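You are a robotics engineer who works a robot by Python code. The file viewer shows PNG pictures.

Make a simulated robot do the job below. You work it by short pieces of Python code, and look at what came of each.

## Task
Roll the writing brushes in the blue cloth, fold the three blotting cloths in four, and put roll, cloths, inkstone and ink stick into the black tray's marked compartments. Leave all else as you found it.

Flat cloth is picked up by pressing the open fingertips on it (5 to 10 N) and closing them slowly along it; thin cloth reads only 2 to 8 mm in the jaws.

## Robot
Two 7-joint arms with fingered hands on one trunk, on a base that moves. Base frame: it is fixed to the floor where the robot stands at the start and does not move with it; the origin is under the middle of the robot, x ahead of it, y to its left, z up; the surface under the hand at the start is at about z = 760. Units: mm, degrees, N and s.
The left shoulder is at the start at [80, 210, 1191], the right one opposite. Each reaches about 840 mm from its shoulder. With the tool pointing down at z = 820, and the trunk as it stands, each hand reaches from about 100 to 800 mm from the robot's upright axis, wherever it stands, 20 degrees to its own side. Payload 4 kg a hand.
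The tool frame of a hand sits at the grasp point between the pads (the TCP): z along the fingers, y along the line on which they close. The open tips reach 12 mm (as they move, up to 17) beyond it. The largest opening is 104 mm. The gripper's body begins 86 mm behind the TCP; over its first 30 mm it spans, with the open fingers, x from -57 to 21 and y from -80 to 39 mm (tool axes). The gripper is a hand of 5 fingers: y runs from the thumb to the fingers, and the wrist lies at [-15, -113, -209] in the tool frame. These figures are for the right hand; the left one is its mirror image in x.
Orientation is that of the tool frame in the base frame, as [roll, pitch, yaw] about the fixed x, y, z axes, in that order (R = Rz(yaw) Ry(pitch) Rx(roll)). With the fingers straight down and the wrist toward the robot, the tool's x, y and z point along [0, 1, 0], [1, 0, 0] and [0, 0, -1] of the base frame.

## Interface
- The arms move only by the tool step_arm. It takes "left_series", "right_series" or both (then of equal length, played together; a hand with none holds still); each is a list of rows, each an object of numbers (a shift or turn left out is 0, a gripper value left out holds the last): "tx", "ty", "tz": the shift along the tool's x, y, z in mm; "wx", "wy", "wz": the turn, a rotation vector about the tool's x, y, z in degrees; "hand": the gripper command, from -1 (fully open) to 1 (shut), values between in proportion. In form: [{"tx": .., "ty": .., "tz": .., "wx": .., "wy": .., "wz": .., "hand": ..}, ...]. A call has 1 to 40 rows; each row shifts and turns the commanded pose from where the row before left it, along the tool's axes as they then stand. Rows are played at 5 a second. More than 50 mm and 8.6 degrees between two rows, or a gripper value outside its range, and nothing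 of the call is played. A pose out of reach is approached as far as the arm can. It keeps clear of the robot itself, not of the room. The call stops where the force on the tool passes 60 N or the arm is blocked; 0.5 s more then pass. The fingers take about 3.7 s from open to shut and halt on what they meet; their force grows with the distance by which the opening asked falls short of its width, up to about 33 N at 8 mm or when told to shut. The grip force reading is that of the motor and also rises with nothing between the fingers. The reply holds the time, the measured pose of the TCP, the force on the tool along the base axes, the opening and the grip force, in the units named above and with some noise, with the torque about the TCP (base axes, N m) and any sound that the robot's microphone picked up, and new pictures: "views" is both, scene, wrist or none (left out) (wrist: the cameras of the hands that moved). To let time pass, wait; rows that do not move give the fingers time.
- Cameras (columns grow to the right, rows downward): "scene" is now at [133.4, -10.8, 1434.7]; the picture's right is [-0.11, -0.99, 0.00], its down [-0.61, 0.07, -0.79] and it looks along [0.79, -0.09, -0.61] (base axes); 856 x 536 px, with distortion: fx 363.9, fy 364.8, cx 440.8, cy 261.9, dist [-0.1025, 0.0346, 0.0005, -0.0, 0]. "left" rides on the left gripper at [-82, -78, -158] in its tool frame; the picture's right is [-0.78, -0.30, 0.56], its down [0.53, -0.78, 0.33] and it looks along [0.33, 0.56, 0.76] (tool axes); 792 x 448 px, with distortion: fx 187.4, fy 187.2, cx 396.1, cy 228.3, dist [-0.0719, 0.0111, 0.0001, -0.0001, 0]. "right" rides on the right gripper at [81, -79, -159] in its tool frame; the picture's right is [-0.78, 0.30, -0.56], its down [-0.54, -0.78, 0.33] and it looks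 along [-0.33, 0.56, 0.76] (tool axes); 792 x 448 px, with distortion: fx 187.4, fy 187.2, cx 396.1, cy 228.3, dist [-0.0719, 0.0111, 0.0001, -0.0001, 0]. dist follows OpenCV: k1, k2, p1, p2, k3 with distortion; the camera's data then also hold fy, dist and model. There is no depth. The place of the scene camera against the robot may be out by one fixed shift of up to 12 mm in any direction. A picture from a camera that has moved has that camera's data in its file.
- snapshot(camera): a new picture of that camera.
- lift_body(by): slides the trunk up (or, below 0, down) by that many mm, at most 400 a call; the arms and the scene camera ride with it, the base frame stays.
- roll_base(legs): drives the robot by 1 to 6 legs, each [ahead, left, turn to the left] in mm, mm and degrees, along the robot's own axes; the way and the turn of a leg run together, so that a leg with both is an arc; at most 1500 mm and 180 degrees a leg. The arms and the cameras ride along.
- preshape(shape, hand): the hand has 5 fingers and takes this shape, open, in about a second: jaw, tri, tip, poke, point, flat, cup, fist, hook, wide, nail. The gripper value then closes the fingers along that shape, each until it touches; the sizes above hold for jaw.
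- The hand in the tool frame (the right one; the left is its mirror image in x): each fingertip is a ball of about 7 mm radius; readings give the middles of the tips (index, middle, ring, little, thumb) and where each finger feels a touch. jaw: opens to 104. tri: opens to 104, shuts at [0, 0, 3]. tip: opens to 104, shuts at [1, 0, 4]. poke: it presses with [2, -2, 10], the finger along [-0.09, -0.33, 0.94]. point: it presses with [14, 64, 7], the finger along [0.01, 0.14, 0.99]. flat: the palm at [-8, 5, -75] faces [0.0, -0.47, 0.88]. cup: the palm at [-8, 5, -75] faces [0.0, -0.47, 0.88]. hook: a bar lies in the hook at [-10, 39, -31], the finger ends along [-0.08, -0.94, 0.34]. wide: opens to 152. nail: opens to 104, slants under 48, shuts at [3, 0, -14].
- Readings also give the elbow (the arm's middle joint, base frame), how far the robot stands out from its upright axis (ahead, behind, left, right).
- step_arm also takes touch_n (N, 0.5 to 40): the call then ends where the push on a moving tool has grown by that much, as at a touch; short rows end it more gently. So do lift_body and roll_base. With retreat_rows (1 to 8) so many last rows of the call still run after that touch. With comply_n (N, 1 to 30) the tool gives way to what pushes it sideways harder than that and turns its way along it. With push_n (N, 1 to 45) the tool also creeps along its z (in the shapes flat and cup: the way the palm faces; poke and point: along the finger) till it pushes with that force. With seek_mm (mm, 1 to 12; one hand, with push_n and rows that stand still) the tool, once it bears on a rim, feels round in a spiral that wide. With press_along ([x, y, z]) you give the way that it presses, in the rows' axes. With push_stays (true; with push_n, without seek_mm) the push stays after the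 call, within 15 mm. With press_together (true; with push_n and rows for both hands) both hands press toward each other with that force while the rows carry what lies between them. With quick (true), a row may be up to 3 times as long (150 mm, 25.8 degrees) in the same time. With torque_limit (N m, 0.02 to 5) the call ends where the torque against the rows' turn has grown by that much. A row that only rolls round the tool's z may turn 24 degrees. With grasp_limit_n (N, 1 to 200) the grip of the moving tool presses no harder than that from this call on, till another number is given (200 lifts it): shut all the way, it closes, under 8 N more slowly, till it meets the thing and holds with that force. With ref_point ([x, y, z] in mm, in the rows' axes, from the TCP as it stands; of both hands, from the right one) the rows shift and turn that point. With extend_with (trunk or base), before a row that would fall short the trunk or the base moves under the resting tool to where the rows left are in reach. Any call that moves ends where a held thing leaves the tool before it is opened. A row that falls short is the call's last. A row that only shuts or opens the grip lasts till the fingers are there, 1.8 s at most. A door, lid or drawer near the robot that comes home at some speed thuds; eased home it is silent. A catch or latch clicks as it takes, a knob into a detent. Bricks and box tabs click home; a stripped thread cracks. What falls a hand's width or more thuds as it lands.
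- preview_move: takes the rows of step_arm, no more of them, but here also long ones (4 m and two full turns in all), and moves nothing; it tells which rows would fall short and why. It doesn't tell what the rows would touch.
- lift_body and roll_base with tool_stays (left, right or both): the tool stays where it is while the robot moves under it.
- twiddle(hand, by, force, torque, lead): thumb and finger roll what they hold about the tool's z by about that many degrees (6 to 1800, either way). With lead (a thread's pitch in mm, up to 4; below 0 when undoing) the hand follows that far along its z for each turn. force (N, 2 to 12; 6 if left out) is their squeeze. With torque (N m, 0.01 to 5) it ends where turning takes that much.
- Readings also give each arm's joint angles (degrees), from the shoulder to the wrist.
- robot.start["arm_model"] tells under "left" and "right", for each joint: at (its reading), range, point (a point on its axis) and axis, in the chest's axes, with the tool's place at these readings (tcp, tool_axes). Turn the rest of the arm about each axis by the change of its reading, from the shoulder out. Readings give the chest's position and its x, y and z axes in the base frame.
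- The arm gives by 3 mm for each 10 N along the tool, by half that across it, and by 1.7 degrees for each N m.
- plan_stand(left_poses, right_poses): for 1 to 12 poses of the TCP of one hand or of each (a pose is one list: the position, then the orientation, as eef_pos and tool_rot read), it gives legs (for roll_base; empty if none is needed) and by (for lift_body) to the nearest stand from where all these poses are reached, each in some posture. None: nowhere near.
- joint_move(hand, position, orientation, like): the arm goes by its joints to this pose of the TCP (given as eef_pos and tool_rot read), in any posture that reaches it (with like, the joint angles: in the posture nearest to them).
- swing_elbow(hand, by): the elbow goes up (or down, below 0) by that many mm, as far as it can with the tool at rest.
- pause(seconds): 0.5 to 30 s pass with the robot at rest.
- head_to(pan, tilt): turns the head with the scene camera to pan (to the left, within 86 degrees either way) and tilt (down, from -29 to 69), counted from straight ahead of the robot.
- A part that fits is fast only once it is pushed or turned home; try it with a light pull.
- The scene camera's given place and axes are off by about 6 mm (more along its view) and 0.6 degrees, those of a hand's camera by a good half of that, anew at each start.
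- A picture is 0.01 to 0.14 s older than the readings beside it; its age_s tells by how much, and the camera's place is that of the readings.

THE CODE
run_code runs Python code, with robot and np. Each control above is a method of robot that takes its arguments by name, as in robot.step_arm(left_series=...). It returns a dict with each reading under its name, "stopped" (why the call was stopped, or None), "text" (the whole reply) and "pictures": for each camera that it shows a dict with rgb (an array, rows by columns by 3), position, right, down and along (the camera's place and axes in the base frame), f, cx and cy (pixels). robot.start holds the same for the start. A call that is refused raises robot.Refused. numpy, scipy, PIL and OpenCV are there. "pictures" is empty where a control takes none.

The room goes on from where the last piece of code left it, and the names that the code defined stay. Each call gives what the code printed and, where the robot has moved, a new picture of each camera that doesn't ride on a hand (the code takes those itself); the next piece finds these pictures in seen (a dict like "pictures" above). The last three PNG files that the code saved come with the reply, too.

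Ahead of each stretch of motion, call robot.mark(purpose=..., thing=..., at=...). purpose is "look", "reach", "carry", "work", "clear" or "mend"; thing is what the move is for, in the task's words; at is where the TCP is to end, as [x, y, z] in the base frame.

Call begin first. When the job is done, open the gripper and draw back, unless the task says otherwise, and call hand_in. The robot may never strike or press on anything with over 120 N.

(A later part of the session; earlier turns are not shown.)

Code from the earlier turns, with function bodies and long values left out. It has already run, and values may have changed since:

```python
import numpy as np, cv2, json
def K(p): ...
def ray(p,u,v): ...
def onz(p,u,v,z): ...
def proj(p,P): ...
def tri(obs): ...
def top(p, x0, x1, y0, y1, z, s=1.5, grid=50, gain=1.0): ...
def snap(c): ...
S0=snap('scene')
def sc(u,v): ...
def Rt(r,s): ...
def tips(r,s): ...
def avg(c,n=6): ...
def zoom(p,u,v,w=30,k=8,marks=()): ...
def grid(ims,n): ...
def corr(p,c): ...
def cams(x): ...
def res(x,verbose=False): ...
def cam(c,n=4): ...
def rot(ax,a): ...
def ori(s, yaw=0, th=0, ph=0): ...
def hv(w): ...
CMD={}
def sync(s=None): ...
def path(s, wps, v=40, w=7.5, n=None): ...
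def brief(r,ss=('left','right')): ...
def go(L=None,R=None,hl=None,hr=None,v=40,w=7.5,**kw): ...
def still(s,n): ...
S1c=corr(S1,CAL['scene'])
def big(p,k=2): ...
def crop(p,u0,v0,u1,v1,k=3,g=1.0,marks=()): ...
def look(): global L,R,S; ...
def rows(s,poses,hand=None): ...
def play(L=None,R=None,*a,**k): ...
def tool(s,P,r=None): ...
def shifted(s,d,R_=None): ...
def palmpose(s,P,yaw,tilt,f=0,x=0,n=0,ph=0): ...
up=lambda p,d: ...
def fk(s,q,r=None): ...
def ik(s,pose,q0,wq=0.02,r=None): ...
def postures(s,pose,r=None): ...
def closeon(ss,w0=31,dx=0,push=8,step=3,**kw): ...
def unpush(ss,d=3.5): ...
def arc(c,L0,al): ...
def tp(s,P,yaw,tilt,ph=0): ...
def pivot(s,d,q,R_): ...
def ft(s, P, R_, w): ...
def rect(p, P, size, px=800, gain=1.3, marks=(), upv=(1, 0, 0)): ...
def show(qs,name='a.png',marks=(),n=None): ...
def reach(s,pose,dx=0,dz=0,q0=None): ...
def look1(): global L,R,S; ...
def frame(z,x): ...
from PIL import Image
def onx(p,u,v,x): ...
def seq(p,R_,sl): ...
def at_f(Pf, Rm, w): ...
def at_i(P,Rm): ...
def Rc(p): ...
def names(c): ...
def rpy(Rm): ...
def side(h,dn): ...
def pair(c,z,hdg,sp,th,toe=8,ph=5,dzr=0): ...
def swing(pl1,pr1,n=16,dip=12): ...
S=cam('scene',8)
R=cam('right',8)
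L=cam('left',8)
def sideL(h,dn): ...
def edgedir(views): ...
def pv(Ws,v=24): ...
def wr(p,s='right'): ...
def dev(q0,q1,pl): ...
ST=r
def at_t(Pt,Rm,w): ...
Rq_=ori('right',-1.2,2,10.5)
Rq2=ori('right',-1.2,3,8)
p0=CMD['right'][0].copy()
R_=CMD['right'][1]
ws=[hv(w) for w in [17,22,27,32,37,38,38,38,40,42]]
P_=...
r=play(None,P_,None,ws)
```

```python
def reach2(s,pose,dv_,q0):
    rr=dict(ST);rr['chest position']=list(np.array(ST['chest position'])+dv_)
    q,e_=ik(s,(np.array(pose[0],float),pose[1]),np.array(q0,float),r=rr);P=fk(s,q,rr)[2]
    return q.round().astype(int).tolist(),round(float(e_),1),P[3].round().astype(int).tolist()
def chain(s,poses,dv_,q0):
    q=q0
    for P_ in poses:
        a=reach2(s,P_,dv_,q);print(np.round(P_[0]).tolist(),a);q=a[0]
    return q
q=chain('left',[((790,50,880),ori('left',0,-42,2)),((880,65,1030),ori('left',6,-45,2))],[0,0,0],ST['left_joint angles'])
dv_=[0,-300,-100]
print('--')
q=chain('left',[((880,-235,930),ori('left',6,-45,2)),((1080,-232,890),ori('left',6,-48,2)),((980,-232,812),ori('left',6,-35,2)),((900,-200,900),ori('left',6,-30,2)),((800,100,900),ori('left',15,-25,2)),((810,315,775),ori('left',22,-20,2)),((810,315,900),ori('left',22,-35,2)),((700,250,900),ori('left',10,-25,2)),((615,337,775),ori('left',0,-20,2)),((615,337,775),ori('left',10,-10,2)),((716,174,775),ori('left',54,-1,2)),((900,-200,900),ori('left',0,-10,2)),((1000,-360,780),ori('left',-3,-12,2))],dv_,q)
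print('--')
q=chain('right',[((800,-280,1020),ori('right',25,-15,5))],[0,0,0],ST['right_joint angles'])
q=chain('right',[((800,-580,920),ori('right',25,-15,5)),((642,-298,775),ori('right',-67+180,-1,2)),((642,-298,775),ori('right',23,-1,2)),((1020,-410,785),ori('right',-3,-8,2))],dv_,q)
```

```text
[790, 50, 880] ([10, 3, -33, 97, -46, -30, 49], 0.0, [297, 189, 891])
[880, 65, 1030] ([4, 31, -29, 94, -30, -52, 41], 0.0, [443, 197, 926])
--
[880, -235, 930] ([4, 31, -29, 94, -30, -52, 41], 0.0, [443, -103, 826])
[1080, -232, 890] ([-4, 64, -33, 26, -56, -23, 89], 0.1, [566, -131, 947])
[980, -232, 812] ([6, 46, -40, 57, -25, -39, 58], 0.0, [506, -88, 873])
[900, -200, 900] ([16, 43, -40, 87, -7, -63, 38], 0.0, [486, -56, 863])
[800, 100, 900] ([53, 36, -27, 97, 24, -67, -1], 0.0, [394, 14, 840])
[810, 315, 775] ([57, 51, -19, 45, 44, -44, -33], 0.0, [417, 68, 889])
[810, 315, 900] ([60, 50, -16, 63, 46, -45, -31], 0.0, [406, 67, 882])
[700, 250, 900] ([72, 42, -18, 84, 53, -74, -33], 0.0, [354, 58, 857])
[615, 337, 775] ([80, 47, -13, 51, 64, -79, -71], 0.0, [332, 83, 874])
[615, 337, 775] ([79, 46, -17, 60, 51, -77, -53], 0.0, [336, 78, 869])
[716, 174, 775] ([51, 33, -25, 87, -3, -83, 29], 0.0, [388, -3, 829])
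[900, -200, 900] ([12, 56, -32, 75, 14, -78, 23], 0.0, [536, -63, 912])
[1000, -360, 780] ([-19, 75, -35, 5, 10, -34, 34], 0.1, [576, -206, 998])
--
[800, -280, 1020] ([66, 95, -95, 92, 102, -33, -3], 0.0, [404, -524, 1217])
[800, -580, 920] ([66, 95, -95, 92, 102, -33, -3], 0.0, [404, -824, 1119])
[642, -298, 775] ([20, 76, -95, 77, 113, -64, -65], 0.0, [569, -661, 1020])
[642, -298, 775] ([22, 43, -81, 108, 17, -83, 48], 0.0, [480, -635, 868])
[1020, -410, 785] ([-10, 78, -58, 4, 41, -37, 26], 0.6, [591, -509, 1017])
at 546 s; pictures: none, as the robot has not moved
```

```python
robot.mark(purpose='carry',thing='white blotting cloth, folded in four',at=[980,-232,812])
sync('right')
WL=[((785,48,840),ori('left',-2,-40,2)),((830,56,950),ori('left',3,-44,2)),((880,65,1030),ori('left',6,-45,2))]
WR=[((860,-298,900),ori('right',3,-2,7)),((800,-270,1020),ori('right',25,-15,5))]
go(WL,WR,v=24,prev=True)
r=go(WL,WR,v=24,w=4)
look()
show([rect(L,CMD['left'][0]+[20,0,-45],260,800,1.2,upv=(0,0,1)),rect(S,CMD['left'][0]+[20,0,-45],300,800,1.2)],'a.png')
grid([Image.fromarray(L['rgb']),Image.fromarray(R['rgb'])],1).save('c.png')
```

```text
every row is in reach
left fingertips at the last pose, as now bent (base frame): [[891.0, 60.0, 1035.0], [890.0, 77.0, 1036.0], [884.0, 94.0, 1034.0], [875.0, 108.0, 1044.0], [878.0, 64.0, 1027.0]]
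right fingertips at the last pose, as now bent (base frame): [[822.0, -253.0, 1025.0], [832.0, -267.0, 1024.0], [837.0, -283.0, 1025.0], [842.0, -298.0, 1036.0], [775.0, -282.0, 1010.0]]
t 549.8 stopped: None
  left [880.6, 64.4, 1029.8] [134.9, 1.1, 94.6] F [3.0, 1.5, 1.1] open 10.4 grip 11.8 j [4, 32, -31, 95, -30, -52, 41] elb [444.0, 200.0, 926.0]
  right [800.1, -271.2, 1020.8] [165.3, -4.7, 116.2] F [0.2, 1.0, 0.6] open 42.8 grip 0.1 j [66, 98, -96, 93, 102, -32, 0] elb [406.0, -519.0, 1231.0]
  | left joints allow a turn about the tool's z of: [240.0, -160.0]
  | right joints allow a turn about the tool's z of: [0.0, -150.0]
at 550 s; pictures: scene, a.png, c.png
```

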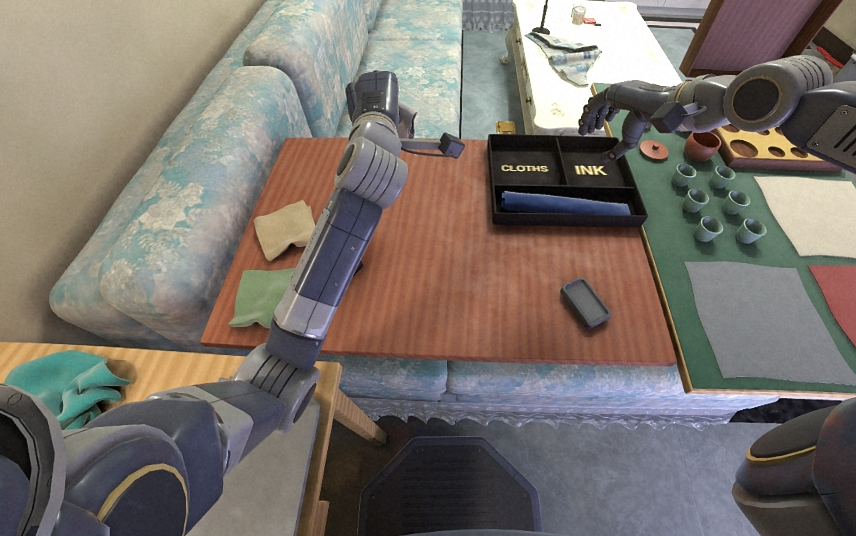

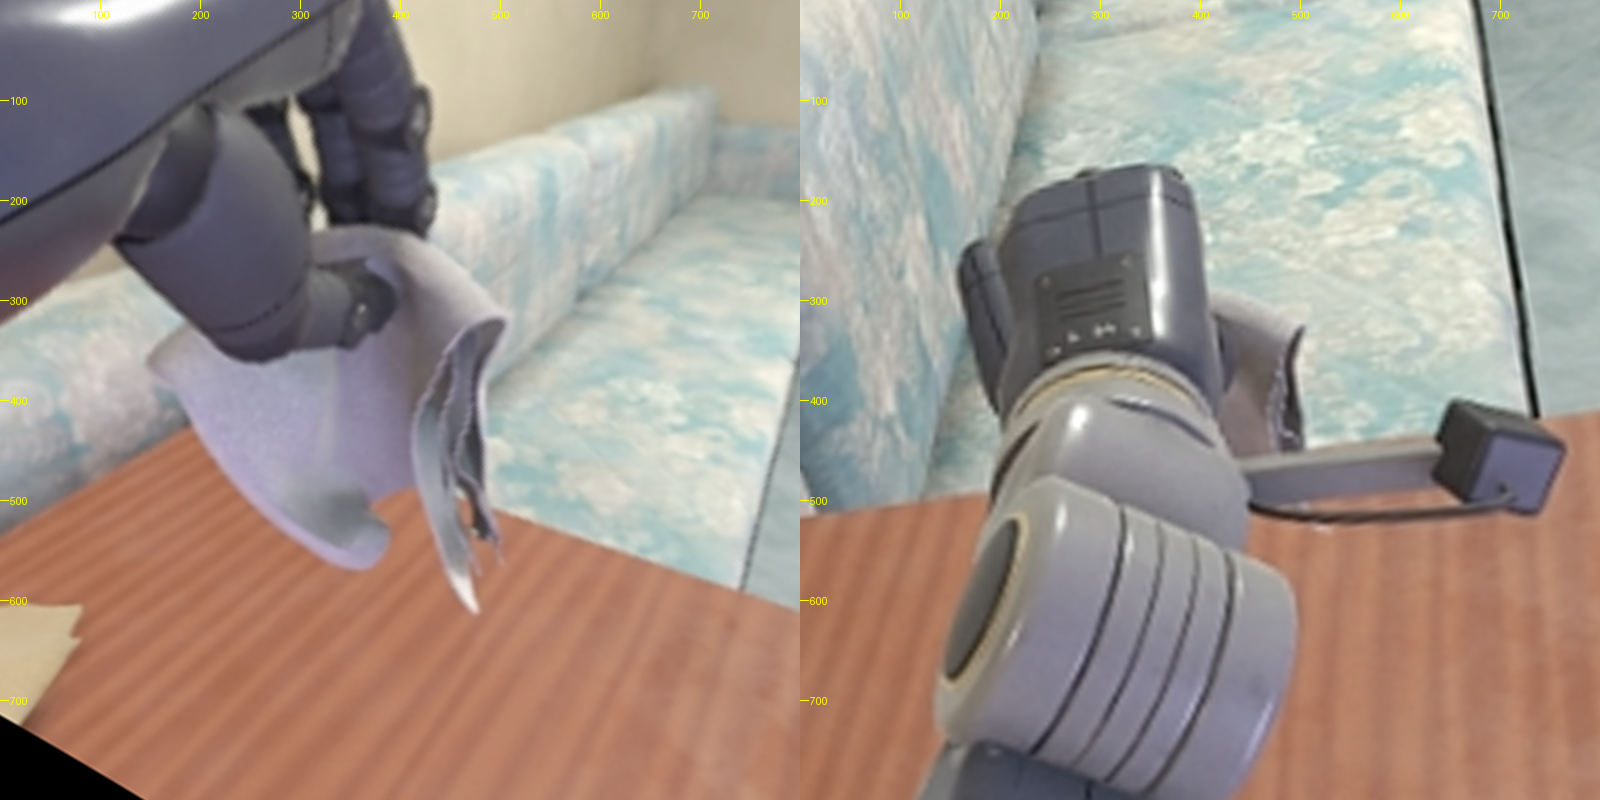

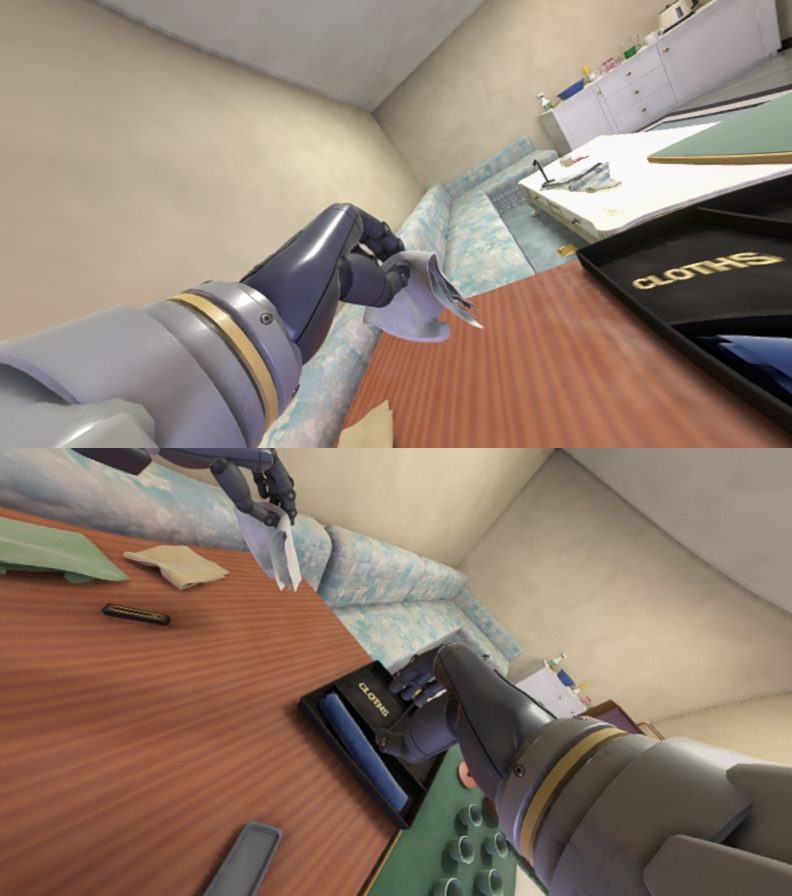

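```python
r=robot.roll_base(legs=[[0,-300,0]]);ST=r;sync();brief(r);print(r['robot x, y, heading'],r['stands out'])
if not r['stopped']:
    r=robot.lift_body(by=-100);ST=r;sync();brief(r);print(r['chest position'])
look()
qL=rect(L,CMD['left'][0]+[10,0,-50],260,800,1.2,upv=(0,0,1));qR=rect(R,CMD['left'][0]+[10,0,-50],260,800,1.2,upv=(0,0,1))
show([qL,qR],'a.png')
grid([top(S,800,1150,-500,-100,800,2.2,gain=1.8),top(L,800,1150,-500,-100,800,2.2,gain=1.8),top(R,800,1150,-500,-100,800,2.2,gain=1.8)],2).save('b.png')
```

```text
t 553.0 stopped: None
  left [880.4, -238.9, 1029.7] [134.9, 1.1, 94.8] F [3.9, 1.2, 0.3] open 10.4 grip 12.8 j [4, 32, -31, 95, -30, -52, 41] elb [443.0, -104.0, 926.0]
  right [800.6, -575.4, 1020.5] [165.2, -4.8, 116.3] F [0.4, 1.1, 1.6] open 42.8 grip 0.0 j [66, 98, -96, 93, 102, -32, 0] elb [407.0, -823.0, 1231.0]
[219.5, -337.8, -0.3] [680.0, 270.0, 290.0, 560.0]
t 555.0 stopped: None
  left [880.4, -237.8, 930.5] [134.8, 1.2, 94.8] F [2.8, 1.0, 0.5] open 10.4 grip 12.2 j [4, 32, -31, 95, -30, -52, 41] elb [444.0, -104.0, 826.0]
  right [800.6, -574.6, 921.6] [165.3, -4.7, 116.2] F [1.7, 0.1, 1.8] open 42.8 grip 0.1 j [65, 98, -96, 93, 102, -32, 0] elb [407.0, -823.0, 1131.0]
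[224.1, -335.7, 1090.0]
at 556 s; pictures: scene, a.png, b.png
```

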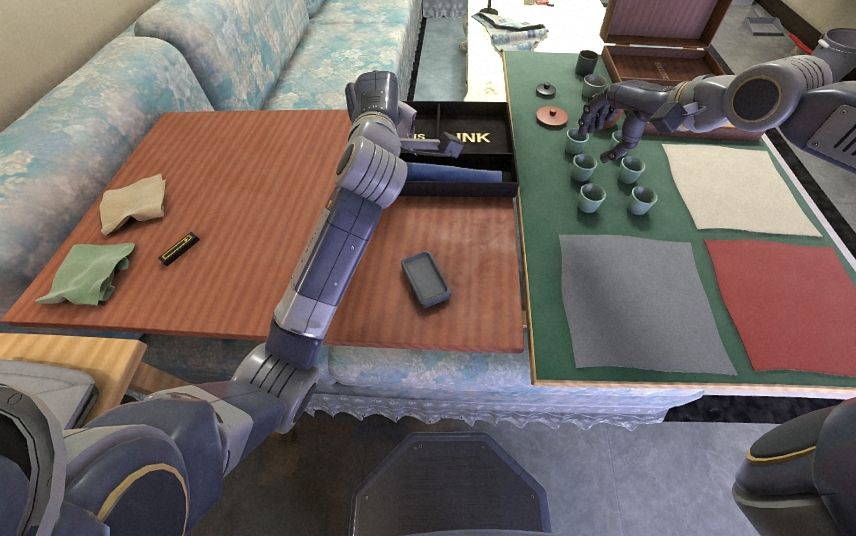

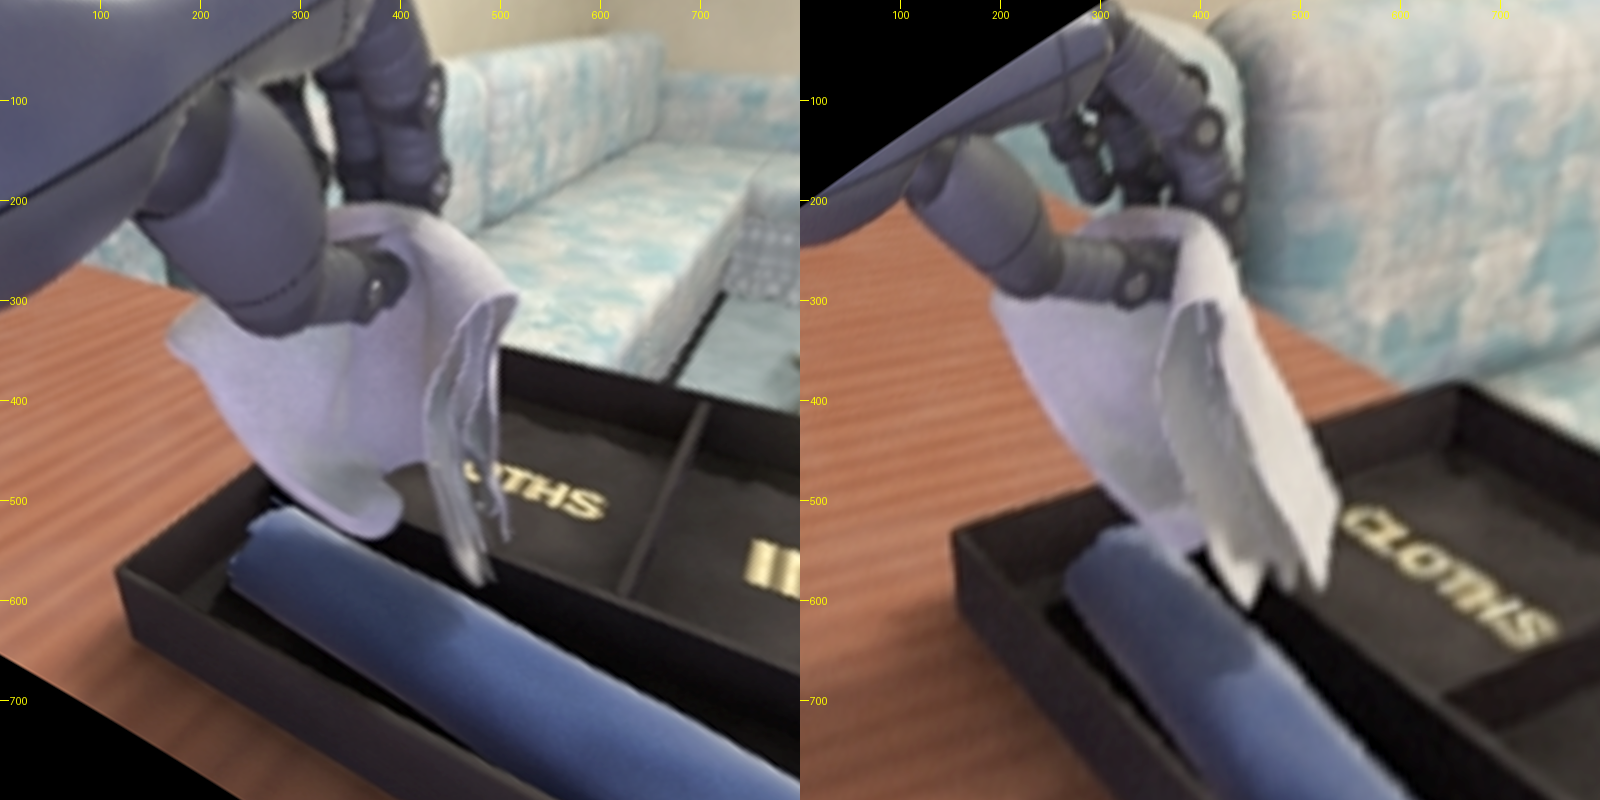

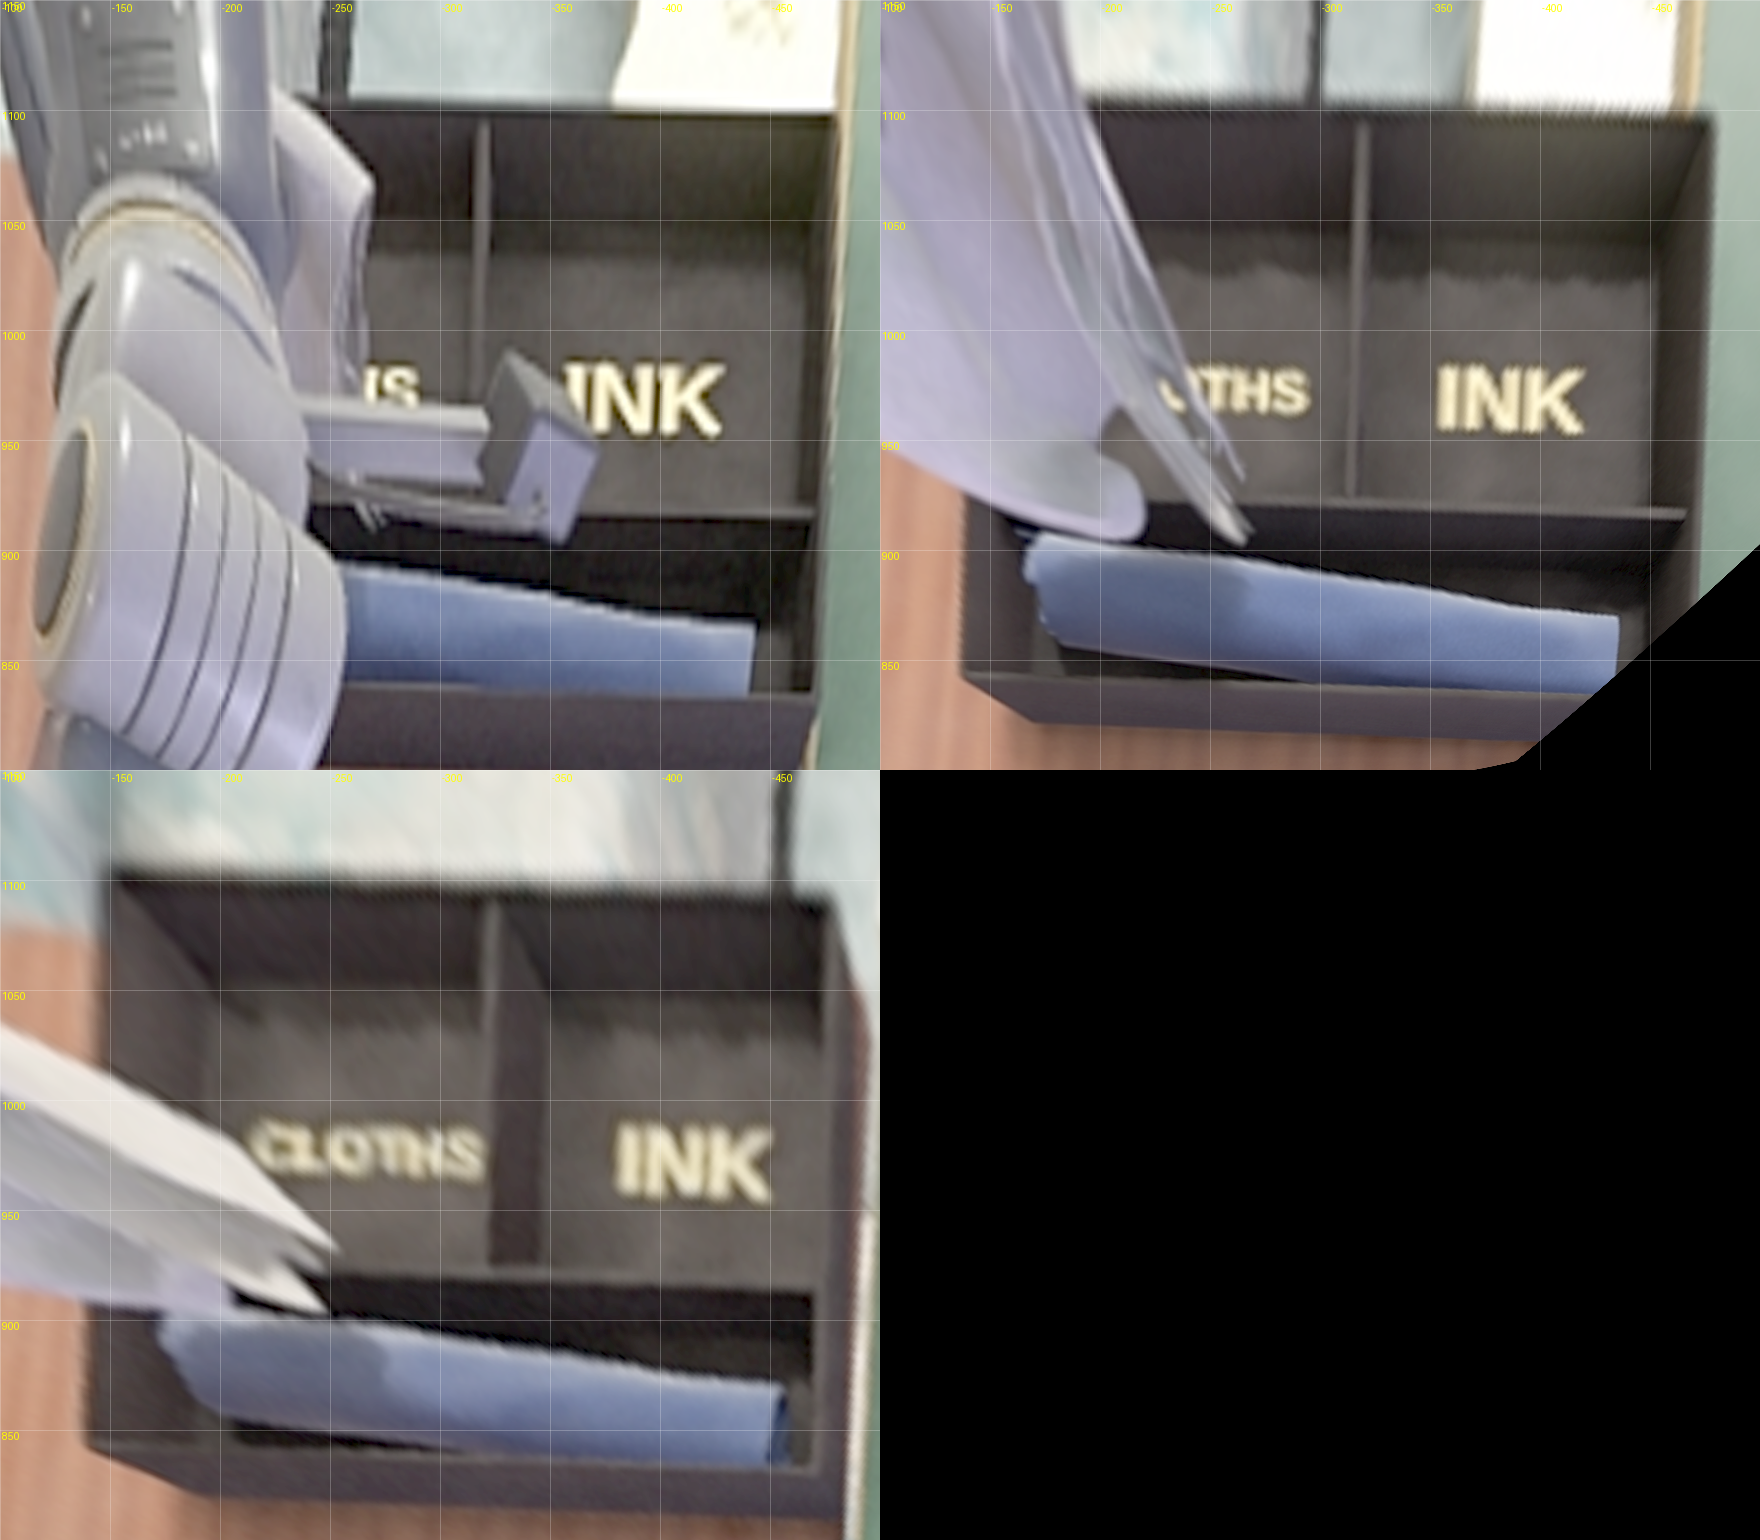

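```python
pc=CMD['left'][0]
for nm_,a_,b_ in [('rb in',(478,585),(450,608)),('rb out',(508,540),(525,590)),('lb',(375,538),(370,553)),('tr',(517,297),(418,302)),('tl',(167,338),(192,298)),('top',(395,203),(370,207)),('midb',(410,465),(538,495))]:
    X_,er_=tri([(qL,*a_),(qR,*b_)]);print(nm_,X_.round(),(X_-pc).round(),er_)
def lay_prev(W,**k): return go(L=W,prev=True,**k)
r=go(L=[((980,-235,935),ori('left',6,-50,2)),((1085,-235,905),ori('left',6,-55,2)),((1060,-235,860),ori('left',6,-52,2)),((985,-235,815),ori('left',6,-36,2))],prev=True,v=20)
```

```text
rb in [ 887. -271.  819.] [   6.  -33. -112.] [0.9, 0.9]
rb out [ 920. -270.  813.] [  39.  -32. -118.] [0.7, 0.7]
lb [ 884. -231.  823.] [   3.    7. -108.] [1.2, 1.2]
tr [ 865. -283.  933.] [-15. -45.   3.] [0.2, 0.2]
tl [ 841. -192.  912.] [-39.  46. -19.] [0.0, 0.0]
top [ 875. -245.  949.] [-5. -7. 18.] [0.7, 0.7]
midb [ 988. -192.  787.] [ 108.   46. -144.] [7.0, 7.0]
every row is in reach
left fingertips at the last pose, as now bent (base frame): [[996.0, -240.0, 818.0], [996.0, -223.0, 819.0], [990.0, -206.0, 817.0], [982.0, -191.0, 829.0], [982.0, -236.0, 812.0]]
at 556 s; pictures: scene
```

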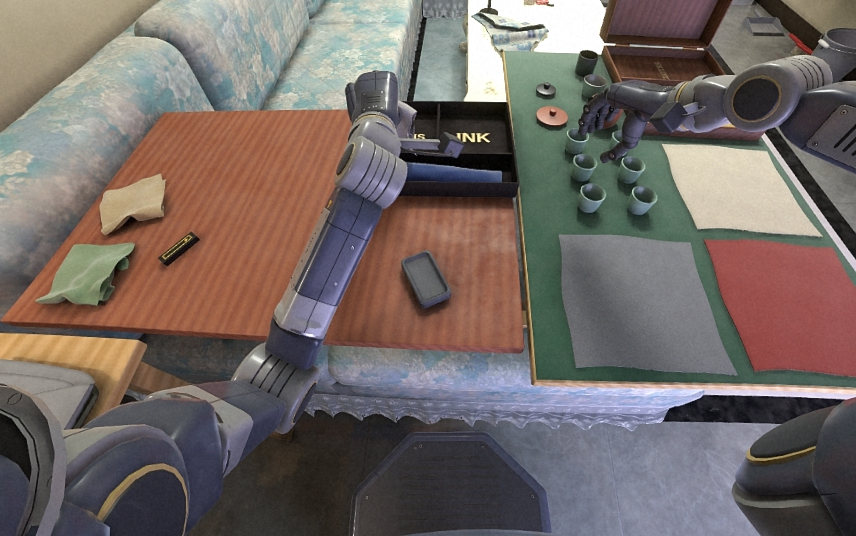

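```python
W=[((980,-245,942),ori('left',5,-52,2)),((1078,-251,935),ori('left',5,-60,2))]
go(L=W,prev=True,v=18)
r=go(L=W,v=18,w=3)
look()
pc=CMD['left'][0]
qL=rect(L,pc+[15,0,-55],260,800,1.3,upv=(0,0,1));qR=rect(R,pc+[15,0,-55],260,800,1.3,upv=(0,0,1))
show([qL,qR],'a.png')
```

```text
every row is in reach
left fingertips at the last pose, as now bent (base frame): [[1086.0, -256.0, 943.0], [1086.0, -239.0, 943.0], [1081.0, -223.0, 940.0], [1070.0, -208.0, 948.0], [1076.0, -252.0, 931.0]]
t 559.8 stopped: None
  left [1077.6, -250.3, 934.7] [120.1, 1.1, 93.3] F [2.5, 0.9, 1.9] open 10.4 grip 11.8 j [-5, 61, -29, 31, -85, -24, 110] elb [556.0, -139.0, 931.0]
  | left joints allow a turn about the tool's z of: [30.0, -40.0]
at 561 s; pictures: scene, a.png
```

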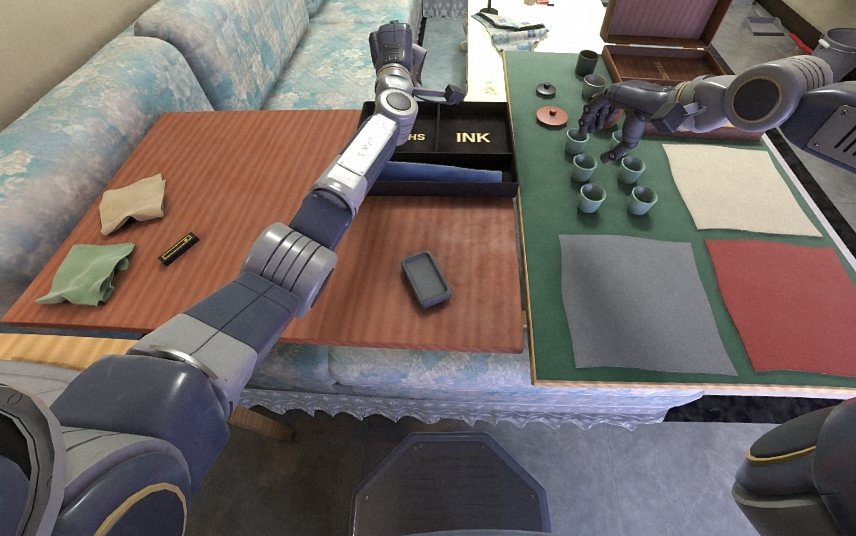

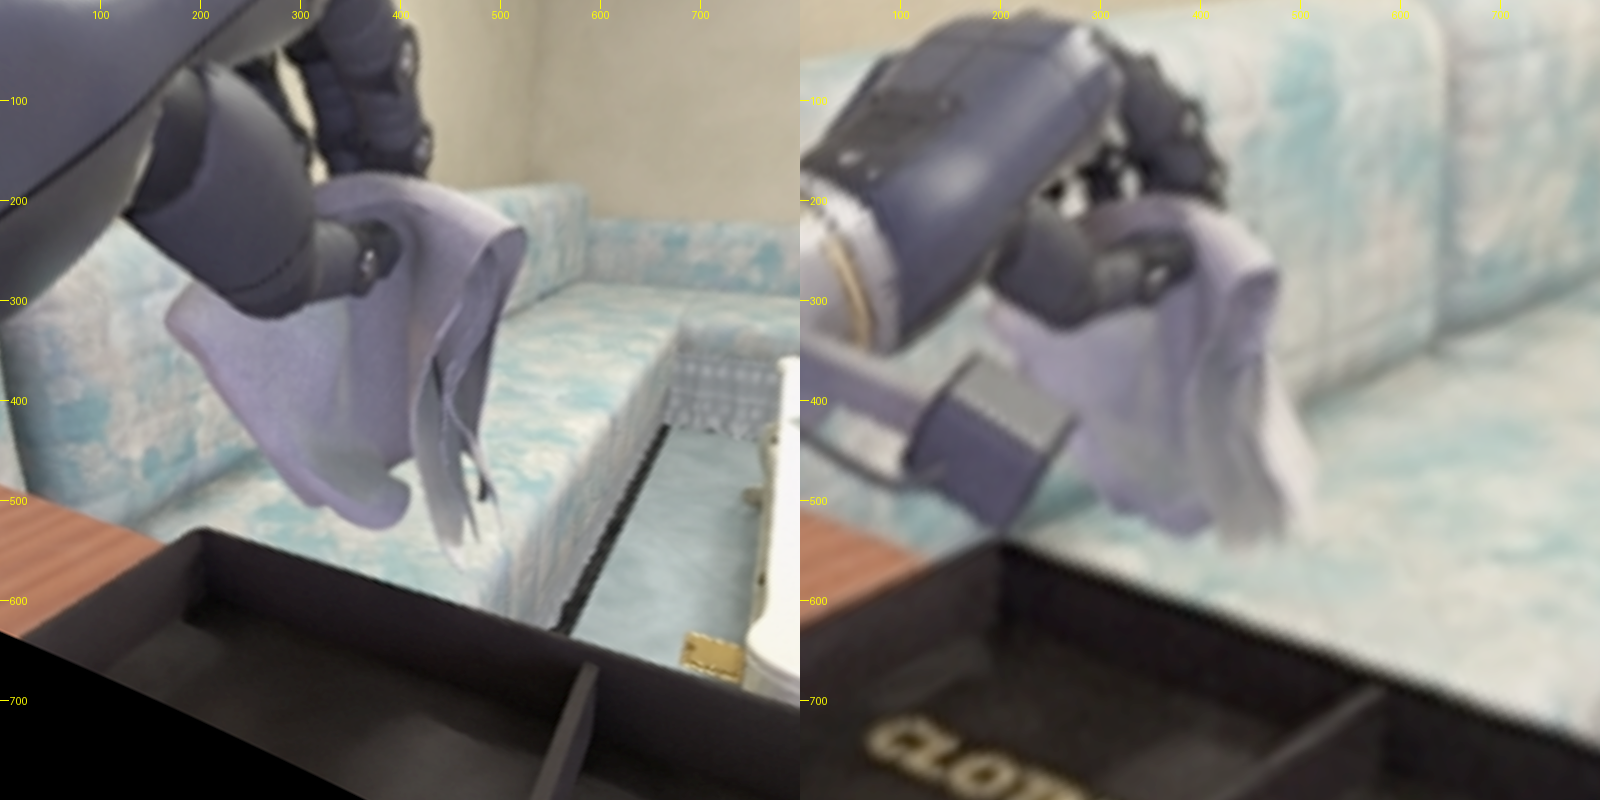

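```python
for nm_,a_,b_ in [('rb in',(457,567),(428,550)),('rb out',(503,535),(510,540)),('lb',(380,527),(385,533)),('lb2',(312,506),(318,512)),('tr',(525,238),(478,277)),('tl',(166,320),(187,312)),('rimcorner',(203,528),(200,538)),('div',(590,665),(578,688))]:
    X_,er_=tri([(qL,*a_),(qR,*b_)]);print(nm_,X_.round(),(X_-pc).round(),er_)
for xx_,th_ in [(1095,-50),(1100,-50),(1105,-50),(1100,-55),(1100,-45),(1110,-45)]:
    print(xx_,th_,reach2('left',((xx_,-251,900),ori('left',5,th_,2)),[0,0,0],ST['left_joint angles']),reach2('left',((xx_,-251,900),ori('left',5,th_,2)),[0,0,-60],ST['left_joint angles']))
```

```text
rb in [1060. -285.  847.] [-18. -34. -88.] [0.9, 0.9]
rb out [1108. -284.  832.] [  30.  -33. -103.] [1.5, 1.5]
lb [1099. -240.  828.] [  21.   11. -107.] [0.2, 0.2]
lb2 [1103. -208.  827.] [  25.   43. -108.] [0.3, 0.3]
tr [1068. -297.  935.] [-10. -46.  -0.] [0.9, 0.9]
tl [1052. -196.  909.] [-26.  55. -26.] [1.0, 1.0]
rimcorner [1114. -141.  795.] [  36.  110. -140.] [0.3, 0.3]
div [1099. -318.  794.] [  21.  -67. -141.] [0.6, 0.6]
1095 -50 ([-9, 69, -25, 15, -79, -19, 105], 0.0, [574, -162, 967]) ([-8, 71, -22, 24, -53, -21, 75], 0.0, [577, -157, 913])
1100 -50 ([-10, 72, -28, 9, -83, -19, 113], 0.0, [579, -166, 980]) ([-9, 72, -20, 21, -58, -20, 78], 0.0, [580, -162, 920])
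1105 -50 ([-11, 75, -31, 4, -87, -19, 121], 1.2, [583, -171, 994]) ([-10, 74, -19, 16, -64, -18, 83], 0.0, [582, -167, 930])
1100 -55 ([-10, 72, -38, 6, -93, -23, 133], 0.0, [579, -165, 981]) ([-8, 70, -24, 20, -76, -20, 99], 0.0, [577, -158, 912])
1100 -45 ([-11, 74, -18, 9, -70, -17, 91], 0.0, [581, -173, 988]) ([-9, 75, -17, 19, -43, -21, 62], 0.1, [584, -167, 934])
1110 -45 ([-11, 76, -21, 4, -76, -15, 101], 6.0, [585, -174, 1001]) ([-11, 80, -11, 9, -57, -17, 71], 0.1, [589, -178, 957])
at 561 s; pictures: none, as the robot has not moved
```

```python
W=[((1109,-251,938),ori('left',5,-60,2))]
rp_=go(L=W,prev=True,v=12)
if 'every row' in rp_['text']:
    r=go(L=W,v=12,w=3)
    r=robot.lift_body(by=-52,tool_stays='right');ST=r;sync();brief(r);print(r['chest position'])
look()
pc=CMD['left'][0]
qL=rect(L,pc+[5,0,-55],260,800,1.3,upv=(0,0,1));qR=rect(R,pc+[5,0,-55],260,800,1.3,upv=(0,0,1))
show([qL,qR],'a.png')
```

```text
every row is in reach
left fingertips at the last pose, as now bent (base frame): [[1117.0, -256.0, 945.0], [1117.0, -239.0, 946.0], [1112.0, -223.0, 943.0], [1101.0, -208.0, 951.0], [1107.0, -252.0, 934.0]]
t 562.7 stopped: None
  left [1108.5, -250.8, 937.2] [120.1, 1.0, 93.3] F [1.6, 1.0, 2.1] open 10.4 grip 11.9 j [-10, 74, -40, 7, -97, -26, 137] elb [582.0, -162.0, 990.0]
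  | left joints allow a turn about the tool's z of: [30.0, 0.0]
t 564.1 stopped: None
  left [1108.7, -251.2, 898.3] [120.0, 1.0, 93.2] F [1.8, 1.1, 2.3] open 10.4 grip 11.8 j [-10, 74, -40, 6, -97, -26, 138] elb [583.0, -163.0, 952.0]
  right [800.9, -574.8, 921.5] [165.2, -4.8, 116.3] F [1.7, -0.3, 1.3] open 42.8 grip 0.2 j [66, 101, -92, 92, 106, -36, -1] elb [404.0, -821.0, 1110.0]
  | right hand out of reach, approached as far as the arm can: row 1
[224.9, -335.9, 1051.1]
at 565 s; pictures: scene, a.png
```

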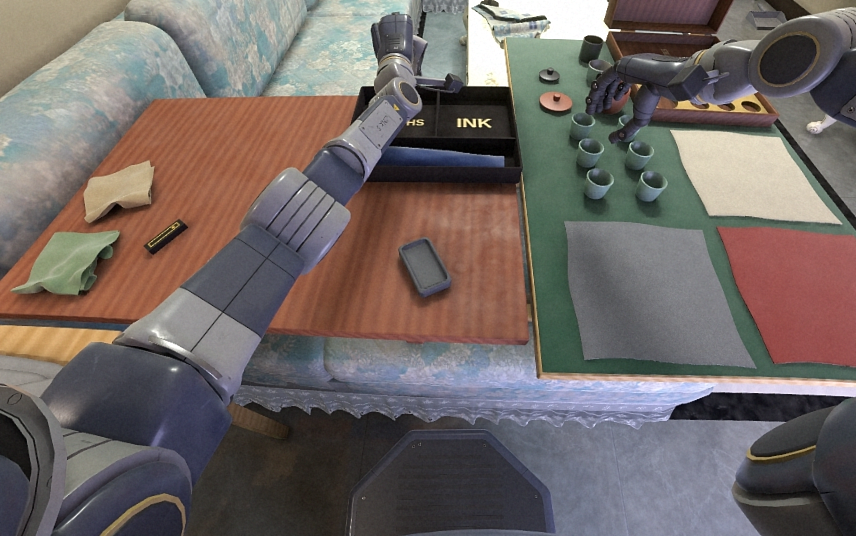

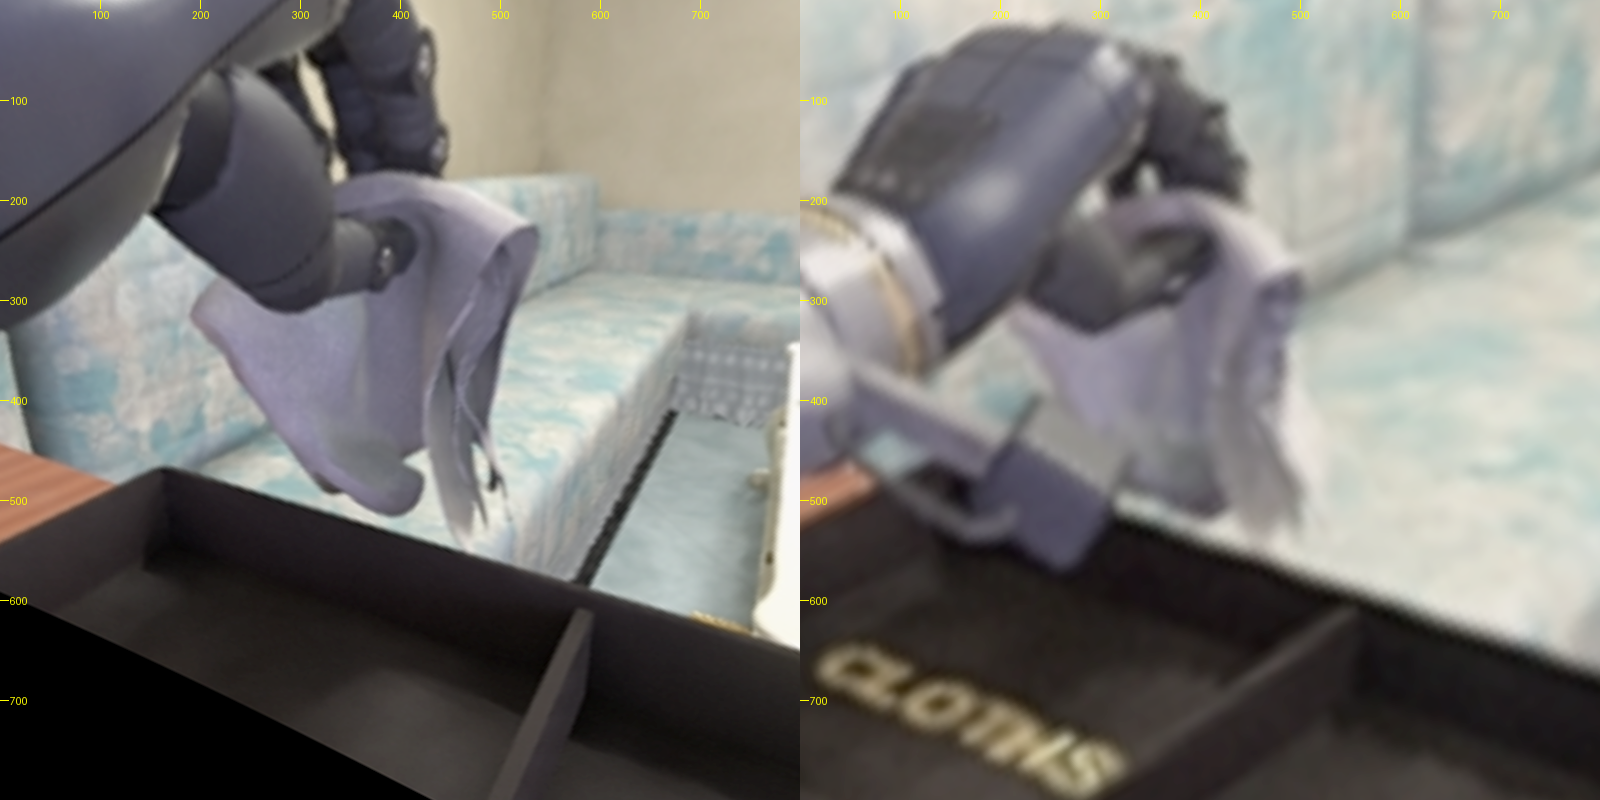

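```python
W=[((1100,-251,872),ori('left',5,-56,2)),((1075,-250,850),ori('left',5,-50,2)),((1030,-248,834),ori('left',5,-44,2))]
rp_=go(L=W,prev=True,v=9)
if 'every row' in rp_['text']:
    r=go(L=W,v=9,w=2,touch_n=8)
look()
pc=CMD['left'][0]
qL=rect(L,pc+[35,10,-25],240,800,1.3,upv=(0,0,1));qR=rect(R,pc+[35,10,-25],240,800,1.3,upv=(0,0,1))
show([qL,qR],'a.png')
```

```text
every row is in reach
left fingertips at the last pose, as now bent (base frame): [[1040.0, -253.0, 840.0], [1040.0, -236.0, 840.0], [1035.0, -219.0, 838.0], [1026.0, -204.0, 849.0], [1027.0, -249.0, 831.0]]
t 570.1 stopped: None
  left [1029.8, -247.2, 833.7] [135.9, 1.5, 93.5] F [2.6, 0.1, 1.9] open 10.4 grip 12.0 j [-6, 51, -18, 48, -41, -28, 56] elb [522.0, -142.0, 848.0]
  | left joints allow a turn about the tool's z of: [30.0, -60.0]
at 570 s; pictures: scene, a.png
```

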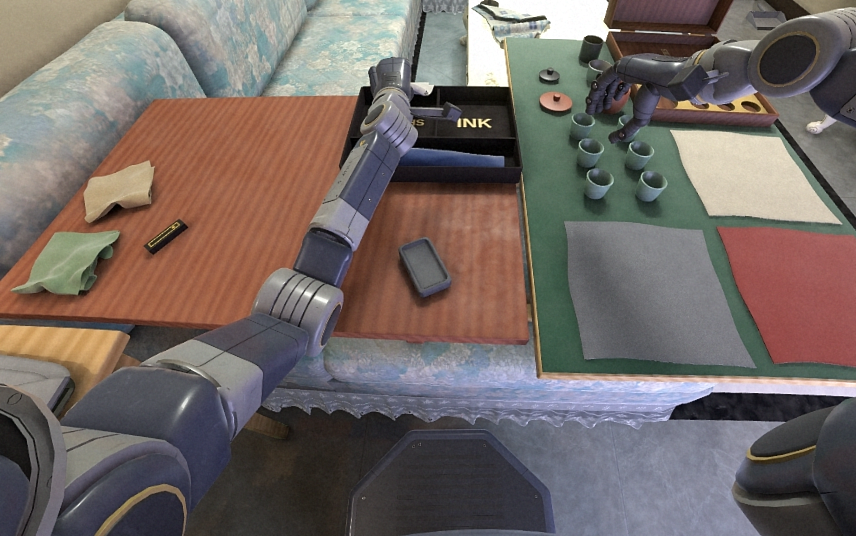

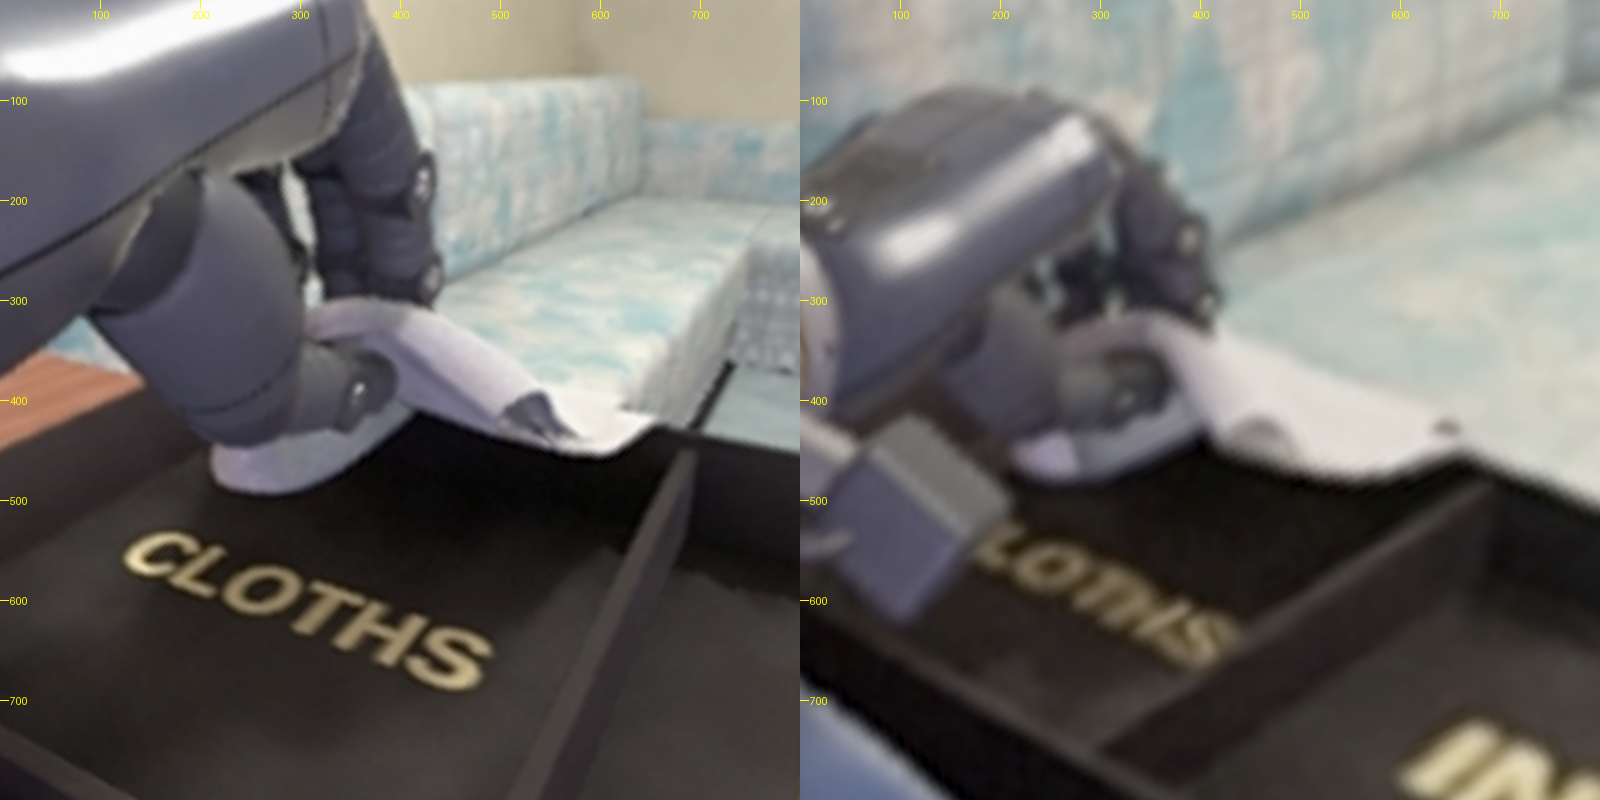

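```python
W=[((1000,-244,821),ori('left',5,-39,2)),((972,-241,812),ori('left',5,-33,2))]
print(reach2('left',W[-1],[0,0,0],ST['left_joint angles']))
r=go(L=W,v=8,w=2,touch_n=7)
look()
pc=CMD['left'][0]
qL=rect(L,pc+[45,10,-25],240,800,1.3,upv=(0,0,1));qR=rect(R,pc+[45,10,-25],240,800,1.3,upv=(0,0,1))
show([qL,qR],'a.png')
```

```text
([-3, 45, -20, 63, -20, -43, 38], 0.0, [500, -129, 825])
t 573.2 stopped: None
  left [971.6, -240.1, 812.6] [147.1, 1.6, 93.9] F [2.5, 1.3, 0.3] open 10.4 grip 12.3 j [-3, 44, -20, 64, -20, -44, 37] elb [498.0, -128.0, 824.0]
  | left joints allow a turn about the tool's z of: [110.0, -80.0]
at 573 s; pictures: scene, a.png
```

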